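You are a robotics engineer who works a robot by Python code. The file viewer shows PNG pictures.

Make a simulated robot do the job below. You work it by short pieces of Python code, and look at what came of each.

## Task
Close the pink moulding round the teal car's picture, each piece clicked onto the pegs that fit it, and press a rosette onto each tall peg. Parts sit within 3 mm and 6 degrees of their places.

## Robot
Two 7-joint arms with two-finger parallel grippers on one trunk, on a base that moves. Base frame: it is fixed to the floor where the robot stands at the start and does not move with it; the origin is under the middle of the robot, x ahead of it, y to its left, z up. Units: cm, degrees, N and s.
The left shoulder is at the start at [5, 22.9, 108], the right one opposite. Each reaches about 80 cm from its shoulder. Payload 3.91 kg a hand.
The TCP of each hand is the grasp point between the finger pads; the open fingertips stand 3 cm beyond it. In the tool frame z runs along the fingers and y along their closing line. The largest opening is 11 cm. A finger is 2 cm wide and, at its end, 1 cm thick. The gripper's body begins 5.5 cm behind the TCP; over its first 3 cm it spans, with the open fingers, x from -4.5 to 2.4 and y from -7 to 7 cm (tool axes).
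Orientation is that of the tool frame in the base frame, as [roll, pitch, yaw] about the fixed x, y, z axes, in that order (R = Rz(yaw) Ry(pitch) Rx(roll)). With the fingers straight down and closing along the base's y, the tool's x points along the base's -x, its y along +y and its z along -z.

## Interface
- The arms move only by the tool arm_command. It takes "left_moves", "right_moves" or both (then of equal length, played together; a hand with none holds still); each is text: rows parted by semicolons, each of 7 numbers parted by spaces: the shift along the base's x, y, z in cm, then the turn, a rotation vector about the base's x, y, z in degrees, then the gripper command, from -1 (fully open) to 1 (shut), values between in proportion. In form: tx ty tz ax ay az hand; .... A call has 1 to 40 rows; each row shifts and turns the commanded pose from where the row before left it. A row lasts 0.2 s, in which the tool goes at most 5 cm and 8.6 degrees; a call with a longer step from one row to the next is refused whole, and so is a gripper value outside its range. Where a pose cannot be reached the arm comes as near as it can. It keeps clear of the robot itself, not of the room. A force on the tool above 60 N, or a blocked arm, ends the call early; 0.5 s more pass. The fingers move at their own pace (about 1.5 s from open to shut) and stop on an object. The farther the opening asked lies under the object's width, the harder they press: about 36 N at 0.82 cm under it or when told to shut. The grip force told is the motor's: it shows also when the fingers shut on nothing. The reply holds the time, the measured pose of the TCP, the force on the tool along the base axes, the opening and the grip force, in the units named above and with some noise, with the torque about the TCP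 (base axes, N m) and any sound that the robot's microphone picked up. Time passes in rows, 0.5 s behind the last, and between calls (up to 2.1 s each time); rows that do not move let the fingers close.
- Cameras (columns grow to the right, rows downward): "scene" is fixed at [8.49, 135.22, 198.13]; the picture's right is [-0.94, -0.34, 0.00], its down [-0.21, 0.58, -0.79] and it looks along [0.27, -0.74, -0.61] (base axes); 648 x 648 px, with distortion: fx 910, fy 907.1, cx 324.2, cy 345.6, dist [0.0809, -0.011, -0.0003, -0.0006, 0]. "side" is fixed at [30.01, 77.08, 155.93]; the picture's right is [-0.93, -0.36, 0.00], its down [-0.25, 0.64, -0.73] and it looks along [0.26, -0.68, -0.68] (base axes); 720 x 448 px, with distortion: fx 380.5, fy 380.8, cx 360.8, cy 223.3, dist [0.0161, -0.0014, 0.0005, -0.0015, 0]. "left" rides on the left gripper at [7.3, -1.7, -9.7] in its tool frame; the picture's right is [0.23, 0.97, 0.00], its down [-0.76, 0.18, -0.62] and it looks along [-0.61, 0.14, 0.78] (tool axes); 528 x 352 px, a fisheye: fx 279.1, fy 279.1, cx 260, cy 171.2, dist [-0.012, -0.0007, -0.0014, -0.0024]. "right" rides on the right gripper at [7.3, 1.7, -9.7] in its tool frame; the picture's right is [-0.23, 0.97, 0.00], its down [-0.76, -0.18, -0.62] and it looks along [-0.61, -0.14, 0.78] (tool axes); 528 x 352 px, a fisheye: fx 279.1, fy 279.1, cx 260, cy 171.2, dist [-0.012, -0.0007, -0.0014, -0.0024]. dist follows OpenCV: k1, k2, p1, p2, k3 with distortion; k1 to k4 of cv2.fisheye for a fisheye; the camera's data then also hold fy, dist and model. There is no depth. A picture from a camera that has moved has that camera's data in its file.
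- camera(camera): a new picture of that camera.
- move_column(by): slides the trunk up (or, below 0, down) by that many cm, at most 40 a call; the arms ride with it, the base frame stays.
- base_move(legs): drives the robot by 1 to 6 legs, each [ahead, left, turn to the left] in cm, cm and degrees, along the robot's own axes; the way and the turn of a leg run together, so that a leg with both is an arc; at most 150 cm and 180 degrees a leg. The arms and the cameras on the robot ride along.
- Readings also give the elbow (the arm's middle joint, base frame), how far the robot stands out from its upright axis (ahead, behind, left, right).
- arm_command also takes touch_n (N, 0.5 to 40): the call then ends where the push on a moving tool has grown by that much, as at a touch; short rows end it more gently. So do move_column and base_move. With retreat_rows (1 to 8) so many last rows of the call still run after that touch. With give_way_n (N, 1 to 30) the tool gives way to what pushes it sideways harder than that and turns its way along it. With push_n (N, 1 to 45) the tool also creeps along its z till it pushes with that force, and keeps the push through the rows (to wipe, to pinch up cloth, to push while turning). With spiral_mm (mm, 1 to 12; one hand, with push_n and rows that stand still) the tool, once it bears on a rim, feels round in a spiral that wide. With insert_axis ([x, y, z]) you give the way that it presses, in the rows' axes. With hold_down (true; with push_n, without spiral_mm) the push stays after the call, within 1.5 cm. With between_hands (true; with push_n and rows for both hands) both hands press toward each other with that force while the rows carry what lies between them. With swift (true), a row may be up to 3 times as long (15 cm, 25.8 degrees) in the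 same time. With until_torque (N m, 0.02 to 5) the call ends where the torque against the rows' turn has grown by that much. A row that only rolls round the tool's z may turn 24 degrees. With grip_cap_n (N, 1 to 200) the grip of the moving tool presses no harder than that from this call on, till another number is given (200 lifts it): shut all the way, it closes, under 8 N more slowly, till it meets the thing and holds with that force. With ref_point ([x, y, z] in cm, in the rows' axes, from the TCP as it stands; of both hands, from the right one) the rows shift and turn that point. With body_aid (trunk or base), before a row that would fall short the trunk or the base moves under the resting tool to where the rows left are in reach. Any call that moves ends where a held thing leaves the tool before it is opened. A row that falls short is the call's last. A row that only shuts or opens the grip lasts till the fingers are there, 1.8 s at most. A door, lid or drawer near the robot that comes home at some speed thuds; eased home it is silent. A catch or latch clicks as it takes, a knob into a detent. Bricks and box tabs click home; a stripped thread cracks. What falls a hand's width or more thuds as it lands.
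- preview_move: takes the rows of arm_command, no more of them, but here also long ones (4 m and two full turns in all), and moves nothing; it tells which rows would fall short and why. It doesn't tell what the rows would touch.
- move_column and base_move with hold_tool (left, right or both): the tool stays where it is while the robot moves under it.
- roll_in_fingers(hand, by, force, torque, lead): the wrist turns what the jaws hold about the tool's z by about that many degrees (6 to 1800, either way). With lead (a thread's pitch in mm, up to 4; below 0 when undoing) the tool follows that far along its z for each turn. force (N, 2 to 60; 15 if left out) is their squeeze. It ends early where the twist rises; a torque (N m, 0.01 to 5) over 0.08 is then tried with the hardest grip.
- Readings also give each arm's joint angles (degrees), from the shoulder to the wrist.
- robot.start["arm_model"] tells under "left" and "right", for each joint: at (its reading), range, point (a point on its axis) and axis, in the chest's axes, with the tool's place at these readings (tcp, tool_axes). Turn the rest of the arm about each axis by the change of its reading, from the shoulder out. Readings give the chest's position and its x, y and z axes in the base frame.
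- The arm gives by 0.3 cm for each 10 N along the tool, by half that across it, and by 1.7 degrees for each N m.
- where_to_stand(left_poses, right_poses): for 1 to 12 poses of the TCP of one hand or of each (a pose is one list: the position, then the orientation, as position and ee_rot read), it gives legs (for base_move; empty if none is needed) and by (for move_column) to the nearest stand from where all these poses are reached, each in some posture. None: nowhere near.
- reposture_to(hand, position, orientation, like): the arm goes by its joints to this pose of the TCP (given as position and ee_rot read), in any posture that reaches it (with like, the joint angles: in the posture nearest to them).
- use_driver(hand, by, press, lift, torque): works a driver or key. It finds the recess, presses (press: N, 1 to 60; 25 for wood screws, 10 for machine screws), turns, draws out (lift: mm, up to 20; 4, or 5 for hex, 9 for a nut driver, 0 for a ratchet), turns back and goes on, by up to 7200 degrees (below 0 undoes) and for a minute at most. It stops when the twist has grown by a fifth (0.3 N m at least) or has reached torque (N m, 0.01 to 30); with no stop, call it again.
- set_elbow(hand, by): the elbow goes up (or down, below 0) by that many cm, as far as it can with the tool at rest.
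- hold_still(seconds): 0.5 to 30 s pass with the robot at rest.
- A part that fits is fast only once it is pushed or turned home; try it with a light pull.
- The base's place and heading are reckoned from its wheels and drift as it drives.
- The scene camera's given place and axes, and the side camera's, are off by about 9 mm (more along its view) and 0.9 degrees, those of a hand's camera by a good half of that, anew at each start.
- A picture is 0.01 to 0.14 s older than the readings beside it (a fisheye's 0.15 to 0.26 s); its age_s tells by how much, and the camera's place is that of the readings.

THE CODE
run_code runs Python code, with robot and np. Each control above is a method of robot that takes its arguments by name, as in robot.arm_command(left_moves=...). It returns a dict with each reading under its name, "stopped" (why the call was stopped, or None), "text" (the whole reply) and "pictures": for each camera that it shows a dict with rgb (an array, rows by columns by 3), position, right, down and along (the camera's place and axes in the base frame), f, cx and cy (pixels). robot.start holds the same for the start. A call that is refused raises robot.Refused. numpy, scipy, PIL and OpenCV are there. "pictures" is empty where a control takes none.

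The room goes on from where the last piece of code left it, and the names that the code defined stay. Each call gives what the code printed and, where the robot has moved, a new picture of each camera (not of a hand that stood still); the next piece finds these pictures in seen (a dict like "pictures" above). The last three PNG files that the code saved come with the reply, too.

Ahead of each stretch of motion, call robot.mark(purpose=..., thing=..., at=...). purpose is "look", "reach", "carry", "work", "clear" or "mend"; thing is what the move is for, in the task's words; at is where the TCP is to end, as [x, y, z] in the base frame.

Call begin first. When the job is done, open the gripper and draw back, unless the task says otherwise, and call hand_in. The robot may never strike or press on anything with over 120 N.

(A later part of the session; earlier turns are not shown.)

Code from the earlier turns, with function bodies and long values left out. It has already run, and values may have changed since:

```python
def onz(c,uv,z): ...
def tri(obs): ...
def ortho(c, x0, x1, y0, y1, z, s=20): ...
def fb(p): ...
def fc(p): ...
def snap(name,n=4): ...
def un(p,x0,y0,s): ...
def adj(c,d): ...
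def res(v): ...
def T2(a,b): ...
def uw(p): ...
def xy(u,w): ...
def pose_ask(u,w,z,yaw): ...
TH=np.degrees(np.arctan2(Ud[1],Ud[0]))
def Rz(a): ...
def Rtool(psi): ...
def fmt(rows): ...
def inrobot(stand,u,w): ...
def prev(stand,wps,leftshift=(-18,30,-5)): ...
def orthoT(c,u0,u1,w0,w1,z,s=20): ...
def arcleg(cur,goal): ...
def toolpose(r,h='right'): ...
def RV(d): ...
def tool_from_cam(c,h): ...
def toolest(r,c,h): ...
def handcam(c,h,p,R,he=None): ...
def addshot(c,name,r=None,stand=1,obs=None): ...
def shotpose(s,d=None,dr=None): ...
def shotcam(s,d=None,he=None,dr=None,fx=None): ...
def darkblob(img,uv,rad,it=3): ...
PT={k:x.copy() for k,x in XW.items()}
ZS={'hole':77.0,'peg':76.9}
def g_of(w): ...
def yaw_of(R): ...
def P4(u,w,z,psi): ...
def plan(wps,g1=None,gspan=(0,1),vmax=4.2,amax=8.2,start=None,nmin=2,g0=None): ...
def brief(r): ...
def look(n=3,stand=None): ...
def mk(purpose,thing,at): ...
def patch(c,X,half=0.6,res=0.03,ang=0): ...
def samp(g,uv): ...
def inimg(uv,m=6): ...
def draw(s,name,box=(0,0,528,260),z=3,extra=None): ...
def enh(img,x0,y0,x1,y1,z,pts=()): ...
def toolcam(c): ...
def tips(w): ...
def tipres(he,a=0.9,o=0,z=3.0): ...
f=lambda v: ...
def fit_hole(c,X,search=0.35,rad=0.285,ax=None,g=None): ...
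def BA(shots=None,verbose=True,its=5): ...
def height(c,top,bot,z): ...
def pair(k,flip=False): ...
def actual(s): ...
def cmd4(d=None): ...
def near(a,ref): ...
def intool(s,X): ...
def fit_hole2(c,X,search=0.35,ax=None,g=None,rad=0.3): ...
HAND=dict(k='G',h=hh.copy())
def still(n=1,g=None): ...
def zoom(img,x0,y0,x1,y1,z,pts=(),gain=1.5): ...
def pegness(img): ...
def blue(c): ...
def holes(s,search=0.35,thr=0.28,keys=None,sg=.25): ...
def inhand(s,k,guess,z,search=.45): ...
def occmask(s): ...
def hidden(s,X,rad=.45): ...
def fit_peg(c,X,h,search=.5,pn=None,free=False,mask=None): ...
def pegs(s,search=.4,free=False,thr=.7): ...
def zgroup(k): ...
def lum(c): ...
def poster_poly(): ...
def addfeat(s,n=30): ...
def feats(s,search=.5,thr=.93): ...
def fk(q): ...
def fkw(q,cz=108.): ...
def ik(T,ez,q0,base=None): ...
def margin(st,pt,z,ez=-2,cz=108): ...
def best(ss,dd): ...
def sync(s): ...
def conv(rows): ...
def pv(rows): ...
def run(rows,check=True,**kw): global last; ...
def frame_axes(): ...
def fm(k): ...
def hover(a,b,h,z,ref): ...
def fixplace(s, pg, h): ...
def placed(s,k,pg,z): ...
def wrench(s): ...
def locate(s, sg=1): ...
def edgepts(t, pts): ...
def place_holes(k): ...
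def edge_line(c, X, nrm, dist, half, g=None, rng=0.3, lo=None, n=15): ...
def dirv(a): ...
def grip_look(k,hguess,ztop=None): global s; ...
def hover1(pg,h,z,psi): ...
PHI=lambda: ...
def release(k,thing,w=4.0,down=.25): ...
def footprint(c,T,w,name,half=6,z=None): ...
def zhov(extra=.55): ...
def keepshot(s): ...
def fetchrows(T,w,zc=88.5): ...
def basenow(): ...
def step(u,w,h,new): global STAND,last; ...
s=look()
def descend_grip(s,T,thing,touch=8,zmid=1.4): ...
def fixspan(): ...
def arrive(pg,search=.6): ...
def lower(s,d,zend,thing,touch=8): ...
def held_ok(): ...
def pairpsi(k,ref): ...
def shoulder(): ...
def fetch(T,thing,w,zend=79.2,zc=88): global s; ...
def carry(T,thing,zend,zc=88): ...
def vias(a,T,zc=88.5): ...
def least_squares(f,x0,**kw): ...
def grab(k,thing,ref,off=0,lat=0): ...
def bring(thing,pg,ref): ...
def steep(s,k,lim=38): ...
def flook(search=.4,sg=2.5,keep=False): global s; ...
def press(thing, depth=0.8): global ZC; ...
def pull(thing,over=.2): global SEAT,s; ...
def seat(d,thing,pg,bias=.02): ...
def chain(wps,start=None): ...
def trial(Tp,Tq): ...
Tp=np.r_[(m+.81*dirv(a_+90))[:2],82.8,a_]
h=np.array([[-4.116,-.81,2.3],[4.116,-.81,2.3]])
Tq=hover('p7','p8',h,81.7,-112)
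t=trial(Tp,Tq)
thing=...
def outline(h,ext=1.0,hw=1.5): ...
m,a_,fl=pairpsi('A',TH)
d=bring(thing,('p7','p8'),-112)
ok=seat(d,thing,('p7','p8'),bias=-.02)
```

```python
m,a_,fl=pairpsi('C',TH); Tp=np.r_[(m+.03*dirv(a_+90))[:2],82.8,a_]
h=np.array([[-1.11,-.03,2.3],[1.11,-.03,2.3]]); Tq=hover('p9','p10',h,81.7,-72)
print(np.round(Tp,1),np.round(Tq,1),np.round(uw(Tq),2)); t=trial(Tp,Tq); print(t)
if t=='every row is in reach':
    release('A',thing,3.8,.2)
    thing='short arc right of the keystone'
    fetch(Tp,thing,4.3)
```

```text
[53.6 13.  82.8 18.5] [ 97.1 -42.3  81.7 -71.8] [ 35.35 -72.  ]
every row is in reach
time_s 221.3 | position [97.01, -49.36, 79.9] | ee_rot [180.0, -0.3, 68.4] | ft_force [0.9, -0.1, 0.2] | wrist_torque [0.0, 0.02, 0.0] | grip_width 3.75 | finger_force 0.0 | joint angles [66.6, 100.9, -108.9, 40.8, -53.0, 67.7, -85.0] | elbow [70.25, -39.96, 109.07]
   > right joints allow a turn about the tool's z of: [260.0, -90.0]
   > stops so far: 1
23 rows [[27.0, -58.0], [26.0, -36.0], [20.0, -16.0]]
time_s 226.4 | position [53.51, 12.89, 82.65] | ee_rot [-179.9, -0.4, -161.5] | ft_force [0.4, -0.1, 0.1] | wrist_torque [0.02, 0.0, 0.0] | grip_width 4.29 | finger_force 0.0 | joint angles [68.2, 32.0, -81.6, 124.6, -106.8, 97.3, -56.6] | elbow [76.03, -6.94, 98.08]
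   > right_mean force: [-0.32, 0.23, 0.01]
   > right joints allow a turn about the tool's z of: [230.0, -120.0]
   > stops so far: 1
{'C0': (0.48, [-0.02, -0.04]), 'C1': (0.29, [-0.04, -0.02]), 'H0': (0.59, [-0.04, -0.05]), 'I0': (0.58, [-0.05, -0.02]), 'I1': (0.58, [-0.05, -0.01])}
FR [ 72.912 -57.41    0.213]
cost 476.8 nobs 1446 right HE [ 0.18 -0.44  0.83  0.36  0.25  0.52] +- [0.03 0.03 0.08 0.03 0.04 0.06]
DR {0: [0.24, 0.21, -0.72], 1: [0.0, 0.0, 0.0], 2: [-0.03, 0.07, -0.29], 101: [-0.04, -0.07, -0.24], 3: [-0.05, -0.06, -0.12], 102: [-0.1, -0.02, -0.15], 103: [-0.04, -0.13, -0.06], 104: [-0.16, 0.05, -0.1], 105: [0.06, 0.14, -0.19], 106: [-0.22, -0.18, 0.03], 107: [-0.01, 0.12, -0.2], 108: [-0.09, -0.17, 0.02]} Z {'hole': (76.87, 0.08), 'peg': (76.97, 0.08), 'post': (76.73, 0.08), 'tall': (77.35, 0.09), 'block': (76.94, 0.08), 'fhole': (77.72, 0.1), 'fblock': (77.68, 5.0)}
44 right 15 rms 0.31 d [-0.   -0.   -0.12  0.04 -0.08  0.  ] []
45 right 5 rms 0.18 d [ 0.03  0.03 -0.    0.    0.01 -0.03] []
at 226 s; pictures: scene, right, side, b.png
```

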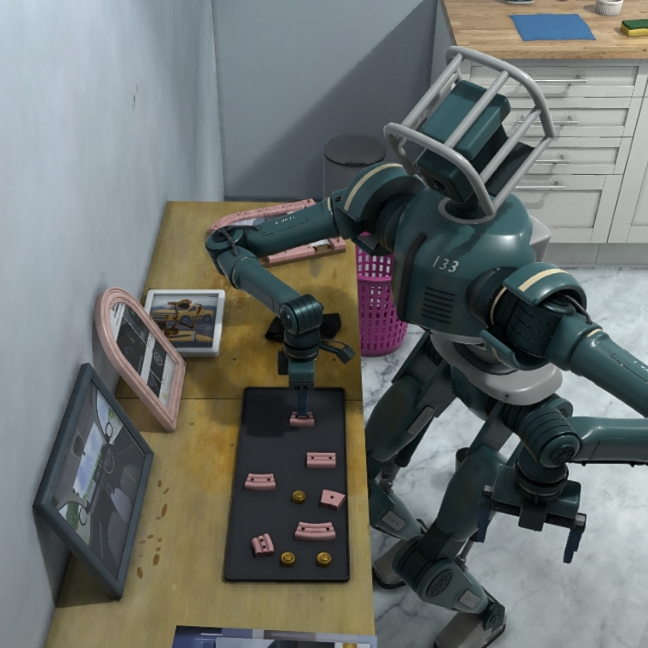

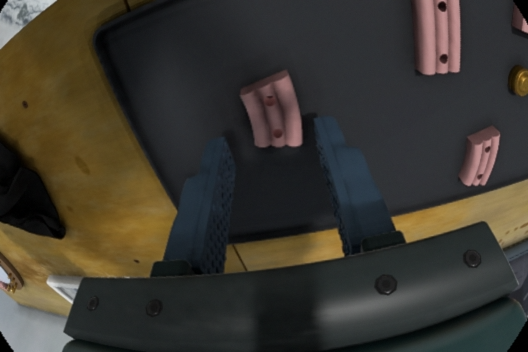

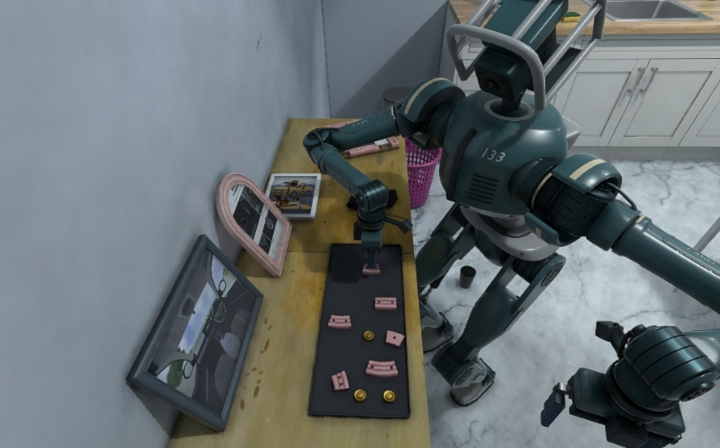

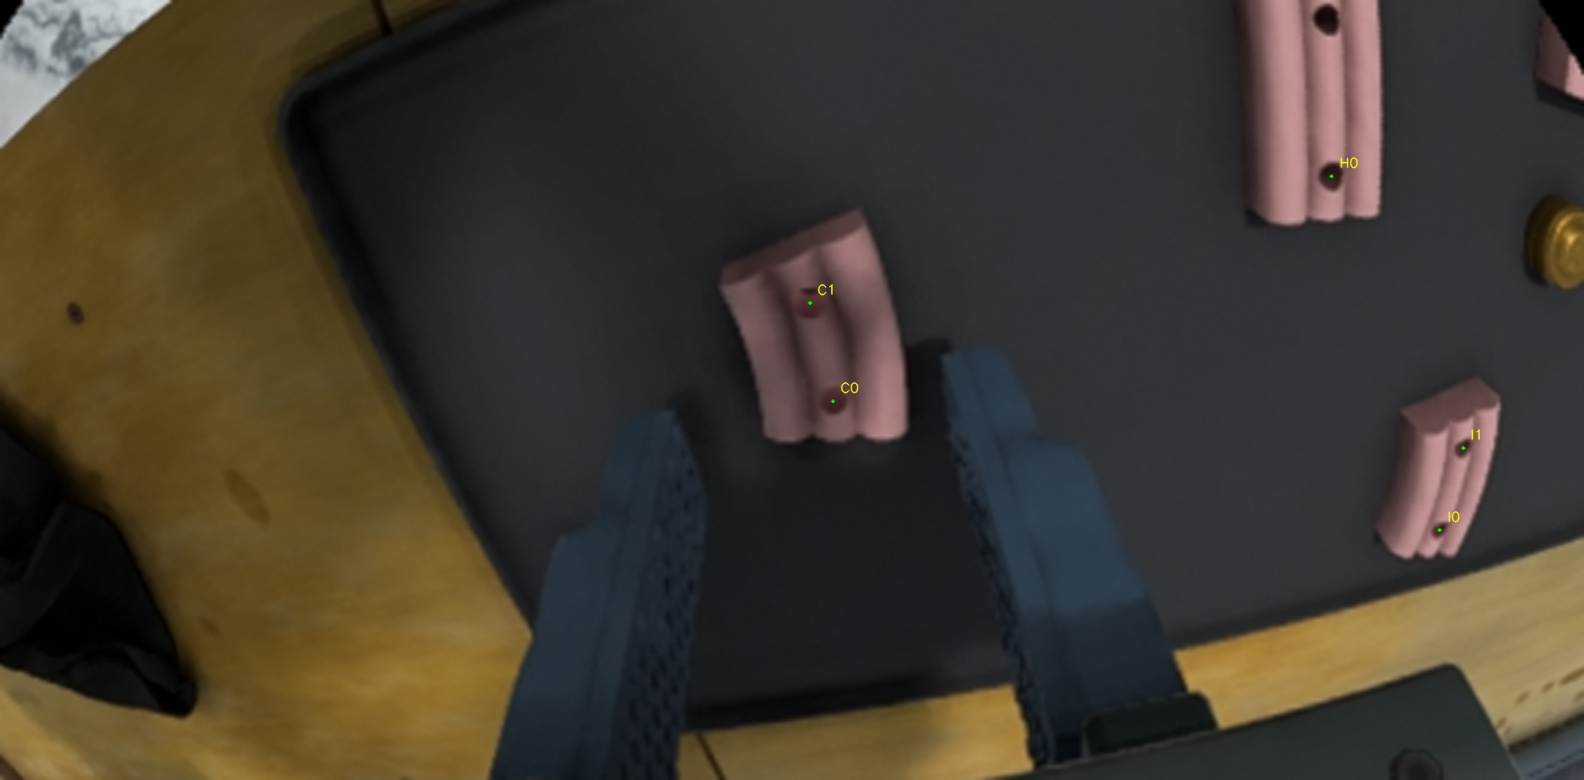

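```python
grab('C',thing,TH,0,.03)
d=bring(thing,('p9','p10'),-72)
```

```text
time_s 229.0 | position [53.49, 13.13, 78.98] | ee_rot [-179.9, -0.4, -161.5] | ft_force [-0.1, 0.6, -0.2] | wrist_torque [0.0, 0.04, -0.03] | grip_width 2.91 | finger_force 35.5 | joint angles [64.9, 32.1, -85.0, 122.2, -112.1, 93.8, -58.3] | elbow [75.47, -7.58, 96.77]
   > right_mean force: [-0.07, 0.22, -0.02]
   > right joints allow a turn about the tool's z of: [240.0, -120.0]
   > stops so far: 1
C [-1.146 -0.022  2.283] 0.51 0.31 [277.14 168.66]
C [1.076 0.008 2.283] 0.35 0.32 [268.09 131.6 ]
4 landmarks; d [ 0.04  0.03  0.04 -0.01  0.02 -0.07] span 2.222 2.225811293972324 actual-cmd [-0.    0.05 -0.02 -0.05]
[ 97.08 -42.32  81.68 -71.  ]
22 rows [[20.0, -16.0], [26.0, -36.0], [30.0, -58.0]]
time_s 233.9 | position [97.02, -42.07, 81.52] | ee_rot [-180.0, -0.2, 109.2] | ft_force [0.4, -0.1, -0.2] | wrist_torque [0.03, 0.01, 0.01] | grip_width 2.91 | finger_force 36.4 | joint angles [66.9, 105.4, -96.3, 59.7, -69.0, 69.0, -107.4] | elbow [68.82, -41.22, 110.81]
   > right_mean force: [0.44, 0.1, -0.26]
   > right joints allow a turn about the tool's z of: [280.0, -60.0]
   > stops so far: 1
located with 24 points, rms 0.66 d [ 0.07  0.22  0.16  0.25 -0.12  0.06]
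located with 25 points, rms 0.66 d [ 0.06  0.21  0.15  0.25 -0.1   0.05]
20 poster points ['p11', 'p12', 'p15', 'p16', 'p17'] {}
FR [ 72.914 -57.407   0.224]
cost 530.9 nobs 1504 right HE [ 0.17 -0.44  0.83  0.35  0.27  0.52] +- [0.03 0.03 0.08 0.03 0.04 0.06]
DR {0: [0.24, 0.2, -0.72], 1: [0.0, 0.0, 0.0], 2: [-0.03, 0.07, -0.28], 101: [-0.05, -0.09, -0.22], 3: [-0.05, -0.06, -0.12], 102: [-0.11, -0.03, -0.14], 103: [-0.05, -0.15, -0.05], 104: [-0.17, 0.05, -0.1], 105: [0.05, 0.14, -0.19], 106: [-0.24, -0.2, 0.05], 107: [0.01, 0.15, -0.22], 108: [-0.09, -0.18, 0.02], 109: [-0.06, 0.03, -0.04]} Z {'hole': (76.86, 0.08), 'peg': (76.95, 0.08), 'post': (76.72, 0.08), 'tall': (77.34, 0.09), 'block': (76.93, 0.08), 'fhole': (77.72, 0.1), 'fblock': (77.68, 5.0)}
46 right 4 rms 0.07 d [ 0.04  0.03  0.04 -0.01  0.02 -0.06] []
47 right 25 rms 0.56 d [-0.    0.    0.1   0.1  -0.03 -0.  ] [('p17', 2.0), ('f14', 1.4)]
fix [ 0.04  -0.16   0.    -0.176] actual-cmd [-0.04  0.15  0.01  0.19]
C [-1.128 -0.039  2.283] 0.44 0.33 [276.7  168.48]
C [ 1.105 -0.033  2.283] 0.53 0.32 [267.04 131.27]
at 234 s; pictures: scene, right, side, b.png, a.png
```

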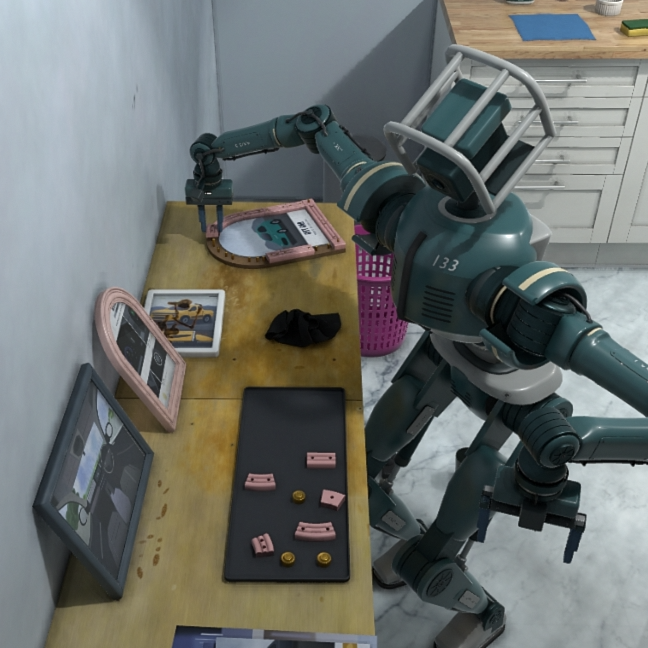

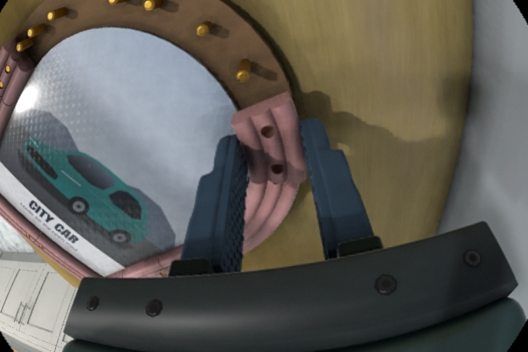

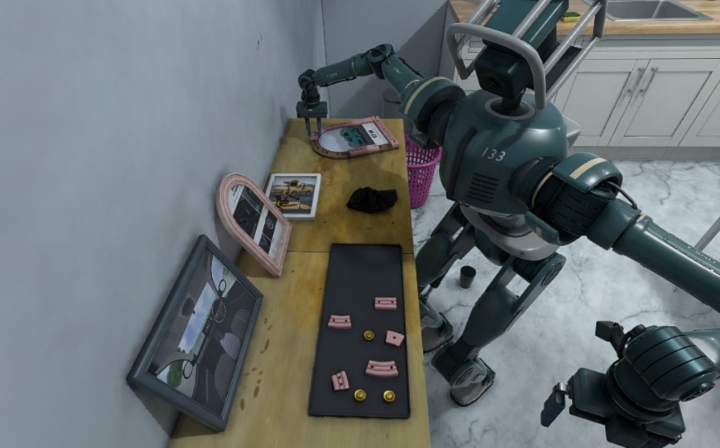

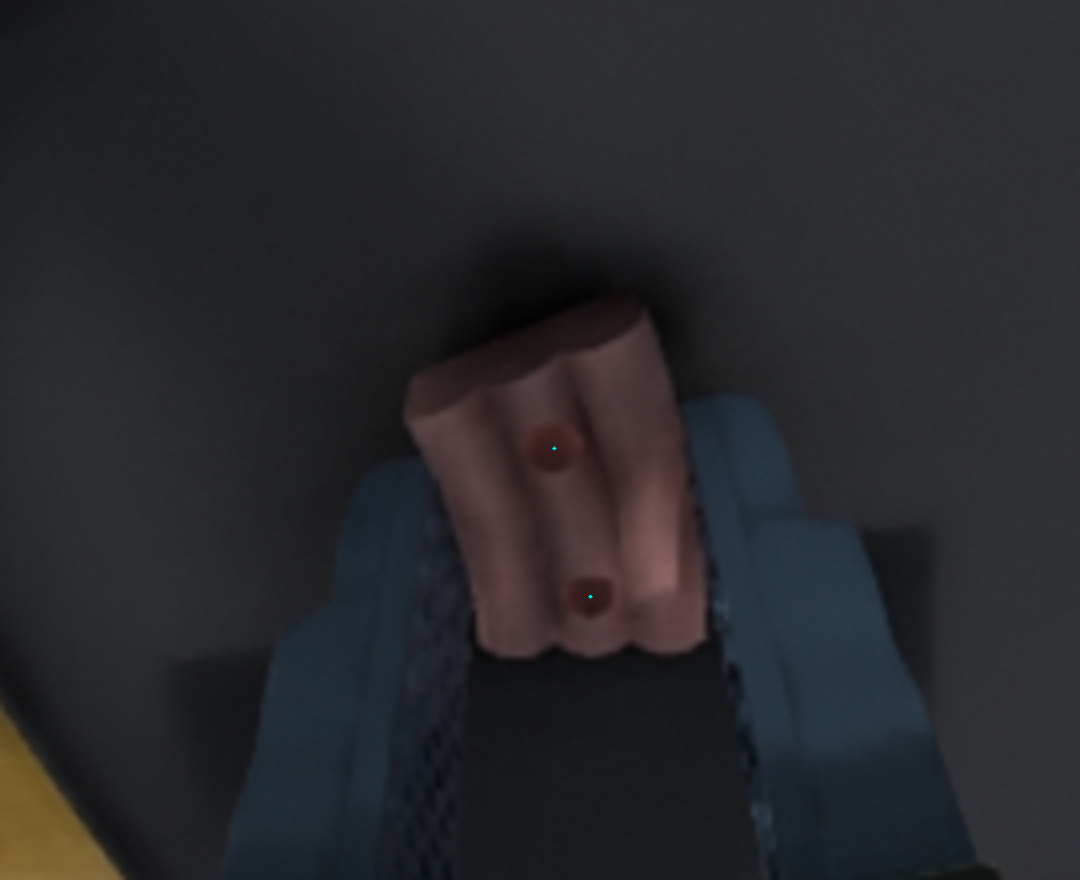

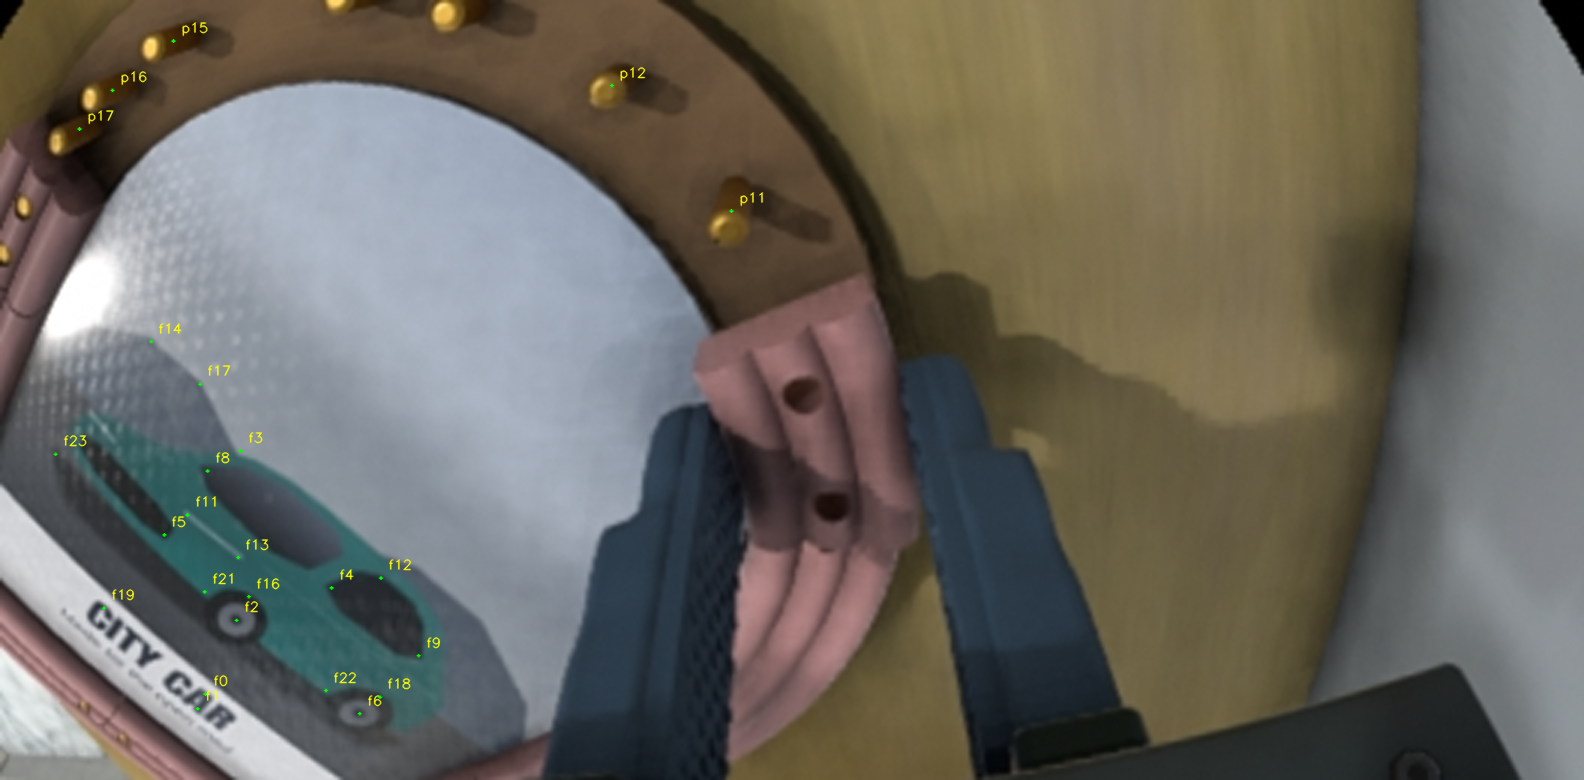

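```python
z_=HAND['h'][0,2]; HAND['h']=np.array([[-1.13,-.035,z_],[1.098,-.028,z_]]); fixspan()
d=fixplace(s,('p9','p10'),HAND['h']); print(d)
ok=seat(d,thing,('p9','p10'),bias=-.02); print(ok)
```

```text
[ 0.06987395 -0.17304901  0.         -0.78093457]
time_s 235.7 | position [97.16, -42.21, 79.94] | ee_rot [-180.0, -0.2, 108.9] | ft_force [0.4, 0.5, 0.8] | wrist_torque [0.01, 0.0, 0.0] | grip_width 2.91 | finger_force 35.9 | joint angles [66.8, 103.8, -99.6, 57.9, -66.5, 66.5, -108.4] | elbow [69.54, -40.72, 110.48]
   > right joints allow a turn about the tool's z of: [280.0, -60.0]
   > stops so far: 1
located with 25 points, rms 0.68 d [ 0.01  0.14  0.21  0.1  -0.03  0.02]
located with 25 points, rms 0.67 d [ 0.01  0.14  0.21  0.12 -0.03  0.02]
21 poster points ['p11', 'p12', 'p15', 'p16'] {}
lowered to 80.23 (wanted 80.08) fix [-0.025  0.029  0.    -0.32 ]
time_s 237.0 | position [97.11, -42.3, 79.98] | ee_rot [179.9, -0.5, 108.7] | ft_force [1.5, 0.3, 16.9] | wrist_torque [0.02, 0.25, 0.07] | grip_width 2.91 | finger_force 35.4 | joint angles [66.7, 103.2, -100.2, 56.9, -65.5, 66.3, -109.0] | elbow [69.8, -40.22, 110.23]
   > right_mean force: [1.3, -0.59, 17.67]
   > right joints allow a turn about the tool's z of: [280.0, -60.0]
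   > heard: snap
   > stops so far: 1
located with 25 points, rms 0.39 d [ 0.05  0.19  0.01  0.04 -0.05  0.12]
located with 25 points, rms 0.39 d [ 0.05  0.19  0.01  0.04 -0.05  0.12]
21 poster points ['p11', 'p12', 'p15', 'p16'] {}
F tool [ -0.1   1.6 -16.9] contact at x,y [ 0.6  -1.64]
top of the piece at 77.72
time_s 238.3 | position [97.11, -42.3, 80.01] | ee_rot [179.9, -0.5, 108.7] | ft_force [0.3, 0.3, -4.7] | wrist_torque [0.06, -0.01, 0.01] | grip_width 2.91 | finger_force 36.2 | joint angles [67.3, 104.1, -99.3, 58.2, -67.1, 67.1, -108.1] | elbow [69.48, -40.95, 110.04]
   > right_mean force: [0.36, -0.09, -4.2]
   > right joints allow a turn about the tool's z of: [280.0, -60.0]
   > stops so far: 1
located with 25 points, rms 0.38 d [ 0.05  0.19 -0.03  0.01  0.03  0.12]
located with 25 points, rms 0.38 d [ 0.05  0.19 -0.03  0.01  0.03  0.12]
21 poster points ['p11', 'p12', 'p15', 'p16'] {}
hand rose 0.04 by the readings, 0.00 against the board
pull -4.2
True
at 238 s; pictures: scene, right, side, b.png
```

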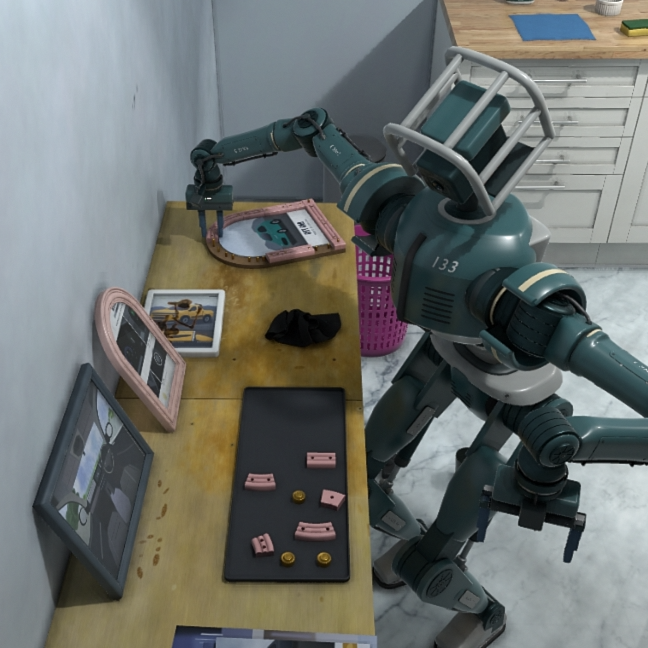

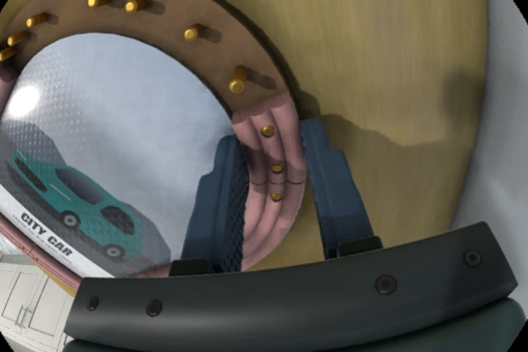

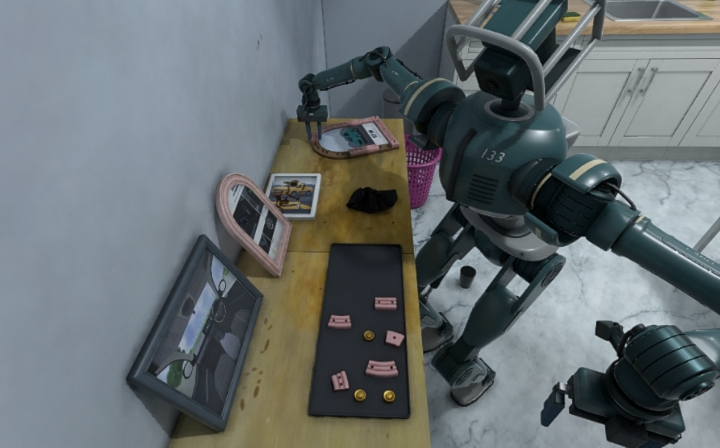

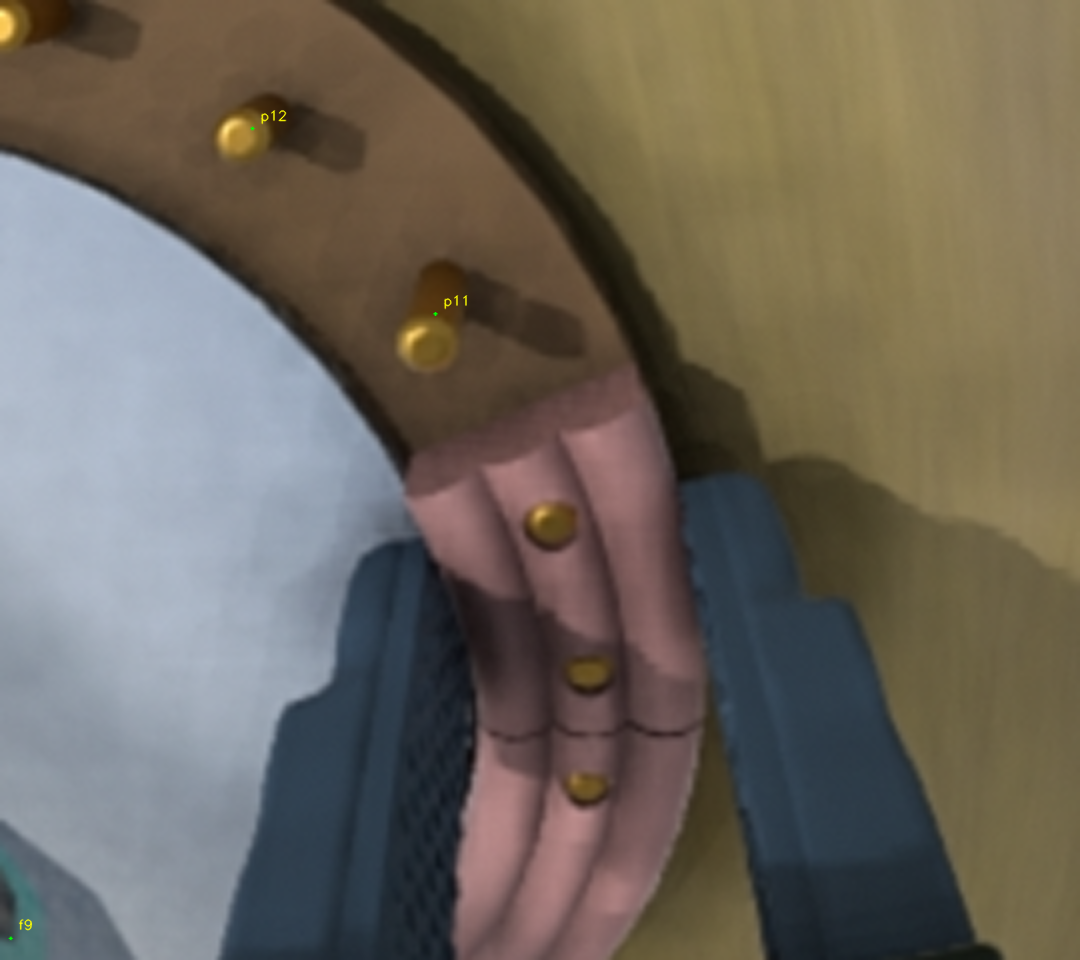

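```python
Tp=np.r_[PT['K0'][:2],82.8,-196+TH]
h=np.array([[0,0,2.3]]); Tq=hover1('p11',h,82.9,PHI()-90)
print(np.round(uw(PT['K0']),2),np.round(Tp,1),np.round(Tq,1),np.round(uw(Tq),2),PHI()); t=trial(Tp,Tq); print(t)
if t=='every row is in reach':
    release('C',thing,3.8,.2)
    thing='keystone'
    fetch(Tp,thing,4.4)
    footprint(shotcam(s),np.r_[PT['K0'][:2],79,Tp[3]],4.4,'a.png',half=4,z=ZS['block'])
```

```text
[ 7.09 15.52] [  41.6   31.    82.8 -176.7] [ 95.3 -38.9  82.9 -50.4] [ 34.72 -68.15] 39.61399023100765
every row is in reach
time_s 239.2 | position [97.13, -42.29, 80.01] | ee_rot [-180.0, -0.4, 108.3] | ft_force [0.3, 0.2, -0.8] | wrist_torque [0.0, 0.02, 0.0] | grip_width 3.84 | finger_force 0.0 | joint angles [67.3, 103.9, -99.4, 57.9, -66.9, 67.1, -107.9] | elbow [69.59, -40.71, 109.84]
   > right joints allow a turn about the tool's z of: [280.0, -60.0]
   > stops so far: 1
27 rows [[31.0, -58.0], [26.0, -36.0], [20.0, -16.0]]
time_s 245.1 | position [41.47, 30.95, 82.76] | ee_rot [-180.0, -0.2, 3.2] | ft_force [0.1, 0.3, 1.1] | wrist_torque [0.02, -0.02, -0.01] | grip_width 4.32 | finger_force 0.0 | joint angles [74.1, -7.5, -84.3, 79.0, -107.2, 94.6, 133.5] | elbow [62.13, 9.27, 99.71]
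   > right_mean force: [0.48, -0.19, -0.62]
   > right joints allow a turn about the tool's z of: [40.0, -300.0]
   > stops so far: 1
{'H1': (0.55, [0.06, 0.13]), 'K0': (0.38, [0.09, 0.09]), 'O0': (0.57, [0.03, 0.06]), 'O1': (0.56, [0.07, 0.06]), 'Q0': (0.57, [0.01, 0.06]), 'Q1': (0.59, [0.02, 0.05])}
FR [ 72.911 -57.414   0.214]
cost 535.5 nobs 1516 right HE [ 0.17 -0.43  0.83  0.35  0.26  0.53] +- [0.02 0.02 0.08 0.03 0.03 0.06]
DR {0: [0.23, 0.2, -0.72], 1: [0.0, 0.0, 0.0], 2: [-0.03, 0.07, -0.28], 101: [-0.06, -0.1, -0.22], 3: [-0.06, -0.06, -0.12], 102: [-0.12, -0.04, -0.14], 103: [-0.07, -0.16, -0.05], 104: [-0.18, 0.05, -0.1], 105: [0.04, 0.14, -0.18], 106: [-0.24, -0.2, 0.05], 107: [0.01, 0.15, -0.22], 108: [-0.1, -0.18, 0.02], 109: [-0.07, 0.02, -0.04]} Z {'hole': (76.86, 0.08), 'peg': (76.96, 0.08), 'post': (76.73, 0.08), 'tall': (77.34, 0.09), 'block': (76.92, 0.08), 'fhole': (77.72, 0.1), 'fblock': (77.68, 5.0)}
47 right 25 rms 0.56 d [-0.    0.    0.1   0.1  -0.03 -0.  ] [('p17', 2.0), ('f14', 1.4)]
48 right 6 rms 0.12 d [-0.02 -0.06  0.06 -0.03  0.02 -0.05] []
at 245 s; pictures: scene, right, side, b.png, a.png
```

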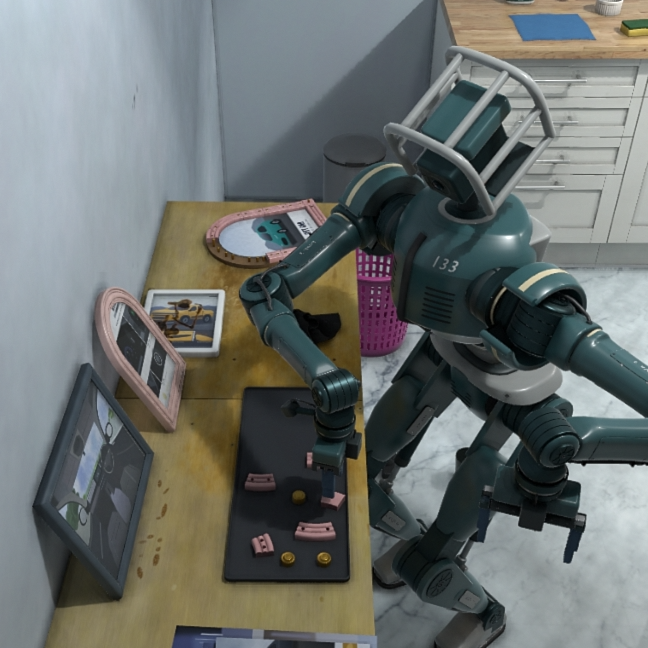

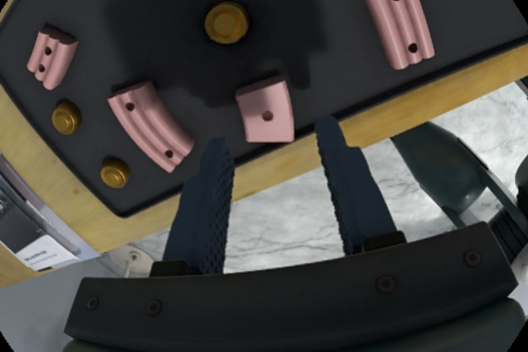

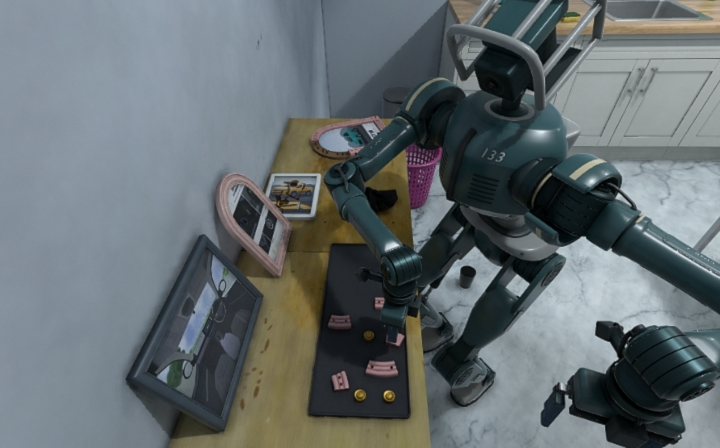

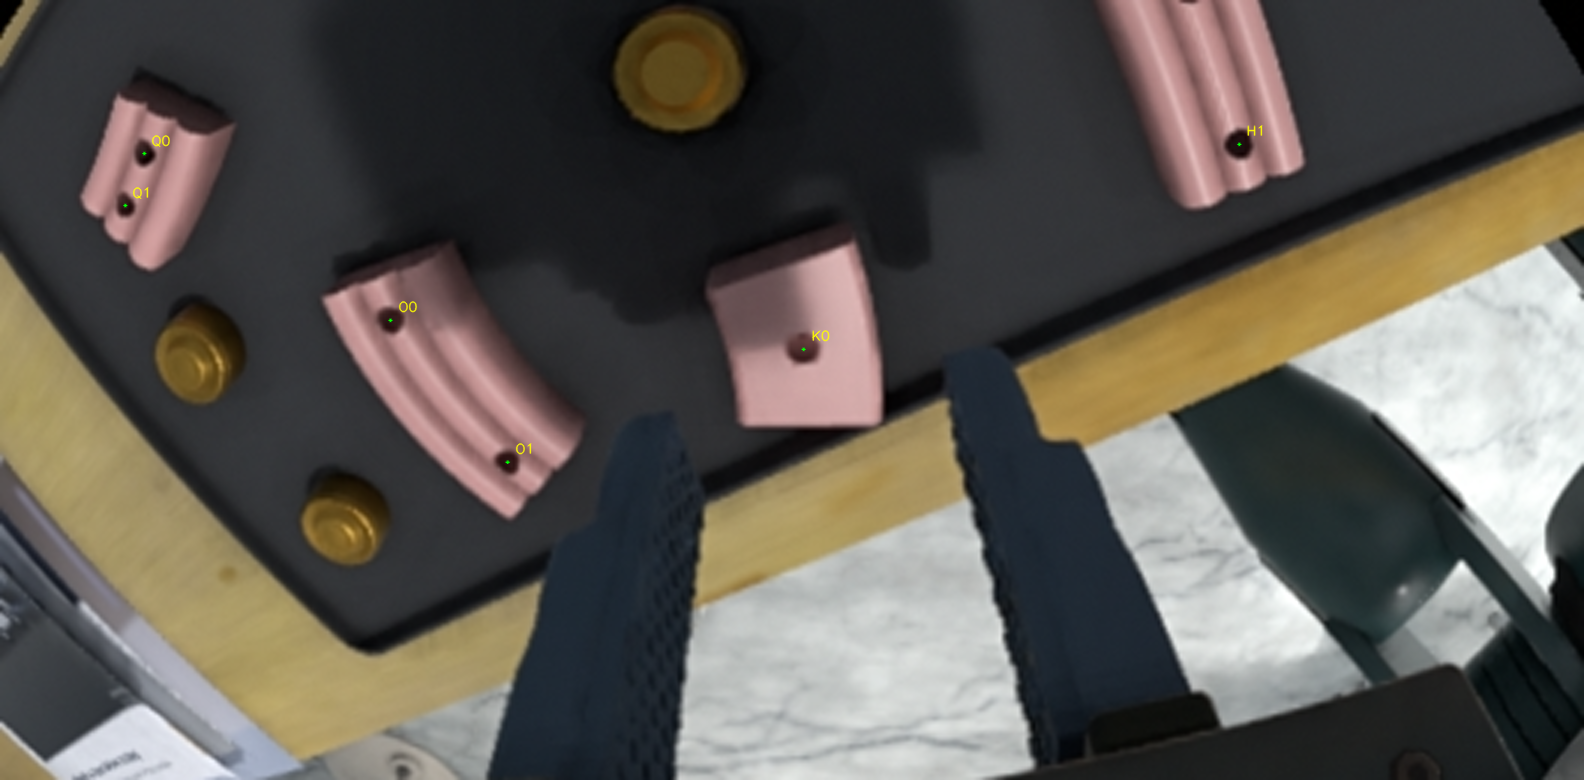

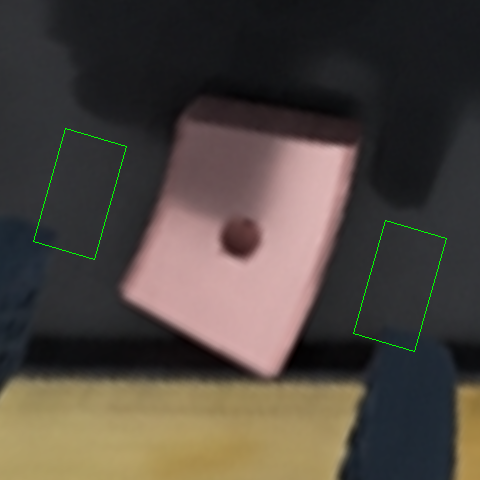

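```python
c=shotcam(s); X=PT['K0'].copy(); a0=-198.8+TH
for nm,off,dist,half in(('far end',-9.3+0,1.78,1.1),('near end',180+9.3,1.78,1.1),('outer',90,1.5,1.3),('inner',270,1.5,1.1)):
    for sg in((1,-1) if 'end' in nm else (1,)):
        o=off if sg==1 else (9.3 if nm=='far end' else 180-9.3)
        print(nm,o,np.round(edge_line(c,X,dirv(a0+o),dist,half),3))
```

```text
far end -9.3 [ 1.793 -1.267  0.004]
far end 9.3 [  1.869 -15.918   0.121]
near end 189.3 [ 1.81  -0.525  0.008]
near end 170.7 [ 1.877 14.903  0.137]
outer 90 [ 1.471 -1.08   0.025]
inner 270 [ 1.513 -1.074  0.027]
at 245 s; pictures: none, as the robot has not moved
```

```python
T=np.r_[(PT['K0']-.02*dirv(-199.7+TH+90))[:2],ZS['block']+2.3,-199.7+TH]
descend_grip(s,T,thing); grip_look('K',[(0,0.02)]); sync(s)
def kedges(s):
    c=toolcam(s['c']); X=HAND['h'][0]; o=[]
    for nm,an in(('far',180-9.75),('near',9.75)):
        r=edge_line(c,X,np.array([np.cos(np.radians(an)),np.sin(np.radians(an)),0]),1.8,1.05); o.append(r); print(nm,np.round(r,3))
    return o
kedges(s)
```

```text
time_s 247.6 | position [41.45, 31.04, 79.12] | ee_rot [179.9, -0.2, -0.3] | ft_force [0.3, 0.3, 0.1] | wrist_torque [0.01, -0.02, -0.02] | grip_width 2.99 | finger_force 35.8 | joint angles [70.8, -7.8, -87.0, 76.5, -110.0, 91.1, 135.7] | elbow [61.35, 8.57, 98.33]
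   > right_mean force: [-0.19, 0.32, -0.09]
   > right joints allow a turn about the tool's z of: [40.0, -310.0]
   > stops so far: 1
K [-0.051  0.08   2.242] 0.33 0.34 [274.47 151.37]
4 landmarks; d [ 0.04  0.04  0.06  0.06  0.03 -0.02] span 0.0 None actual-cmd [ 0.03 -0.05 -0.07  0.02]
far [ 1.88  17.122  0.113]
near [  1.896 -16.283   0.145]
at 248 s; pictures: scene, right, side, b.png
```

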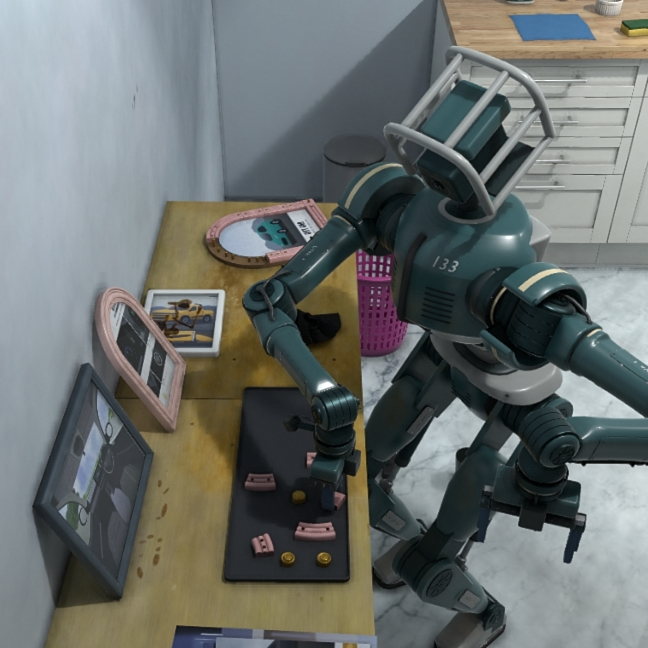

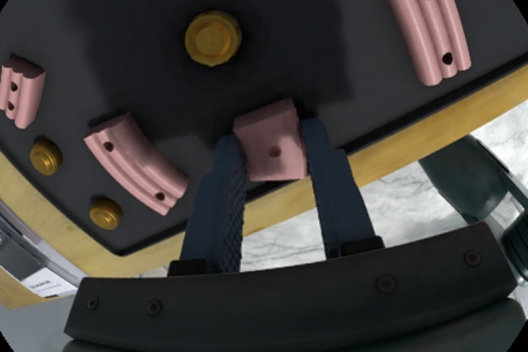

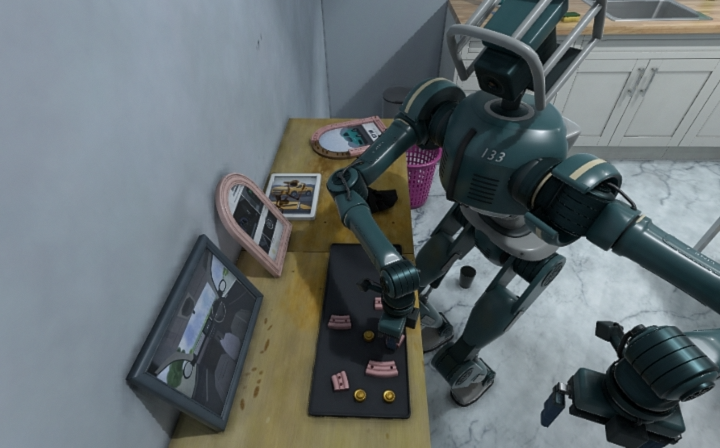

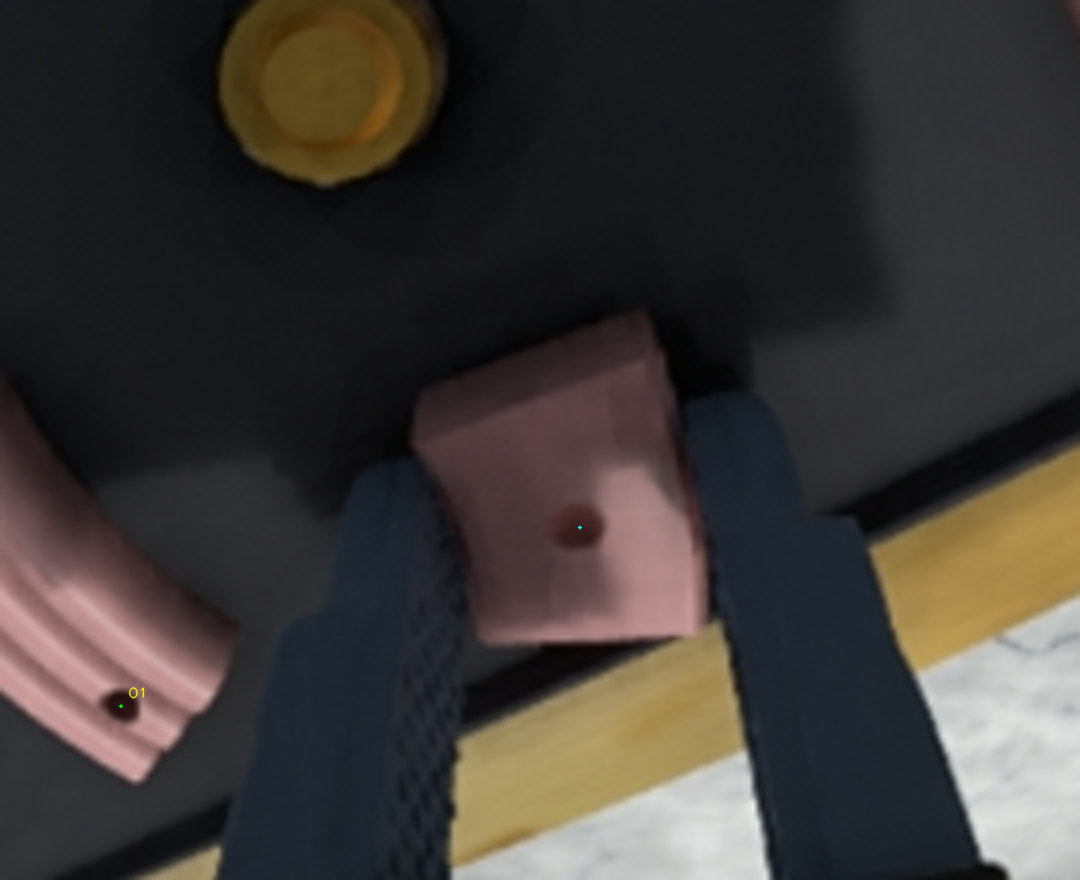

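```python
def kedges(s):
    c=toolcam(s['c']); X=HAND['h'][0]; o=[]
    for nm,an in(('far',180+9.75),('near',-9.75)):
        r=edge_line(c,X,np.array([np.cos(np.radians(an)),np.sin(np.radians(an)),0]),1.8,1.05); o.append(r); print(nm,np.round(r,3))
    return o
o=kedges(s)
HAND['h'][0,1]=.04
T=hover1('p11',HAND['h'],82.7,PHI()-90); print(T)
carry(T,thing,79.9); d=arrive(('p11',)); kedges(s); draw(s,'b.png',(130,0,400,240),4)
```

```text
far [1.788 0.406 0.017]
near [1.819 0.012 0.008]
[ 95.19304508 -38.91029899  82.7        -50.38949947]
26 rows [[20.0, -16.0], [26.0, -36.0], [31.0, -58.0]]
time_s 253.2 | position [95.39, -38.63, 82.71] | ee_rot [-179.9, 0.0, 129.5] | ft_force [0.2, -0.4, -0.4] | wrist_torque [0.02, 0.0, 0.0] | grip_width 2.98 | finger_force 35.8 | joint angles [73.6, 109.6, -95.7, 72.1, -77.9, 71.8, -117.4] | elbow [66.92, -42.53, 110.84]
   > right_mean force: [0.06, -0.32, 0.24]
   > right joints allow a turn about the tool's z of: [290.0, -50.0]
   > stops so far: 1
located with 25 points, rms 0.29 d [ 0.05  0.12 -0.08  0.08 -0.01  0.02]
located with 26 points, rms 0.54 d [ 0.04  0.12 -0.07  0.13 -0.01  0.03]
22 poster points ['p12', 'p13', 'p14', 'p17'] {}
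FR [ 72.916 -57.412   0.22 ]
cost 568.9 nobs 1576 right HE [ 0.17 -0.43  0.82  0.34  0.27  0.52] +- [0.02 0.02 0.08 0.03 0.03 0.06]
DR {0: [0.23, 0.19, -0.71], 1: [0.0, 0.0, 0.0], 2: [-0.03, 0.07, -0.28], 101: [-0.06, -0.12, -0.21], 3: [-0.06, -0.06, -0.12], 102: [-0.12, -0.05, -0.13], 103: [-0.06, -0.16, -0.05], 104: [-0.17, 0.06, -0.1], 105: [0.04, 0.14, -0.18], 106: [-0.25, -0.2, 0.05], 107: [0.01, 0.16, -0.22], 108: [-0.1, -0.19, 0.03], 109: [-0.05, 0.06, -0.06], 110: [-0.05, 0.0, -0.08]} Z {'hole': (76.85, 0.08), 'peg': (76.96, 0.08), 'post': (76.73, 0.08), 'tall': (77.35, 0.09), 'block': (76.92, 0.08), 'fhole': (77.72, 0.1), 'fblock': (77.68, 5.0)}
49 right 4 rms 0.12 d [ 0.04  0.04  0.06  0.06  0.04 -0.02] []
50 right 26 rms 0.47 d [-0.    0.   -0.07  0.07 -0.02 -0.  ] [('p17', 2.1)]
fix [-0.102 -0.102  0.     0.   ] actual-cmd [ 0.11  0.11  0.02 -0.19]
K [0.001 0.018 2.242] 0.55 0.34 [272.99 150.75]
far [ 1.839 -8.081  0.114]
near [ 1.856 -0.003  0.007]
at 253 s; pictures: scene, right, side, a.png, b.png
```

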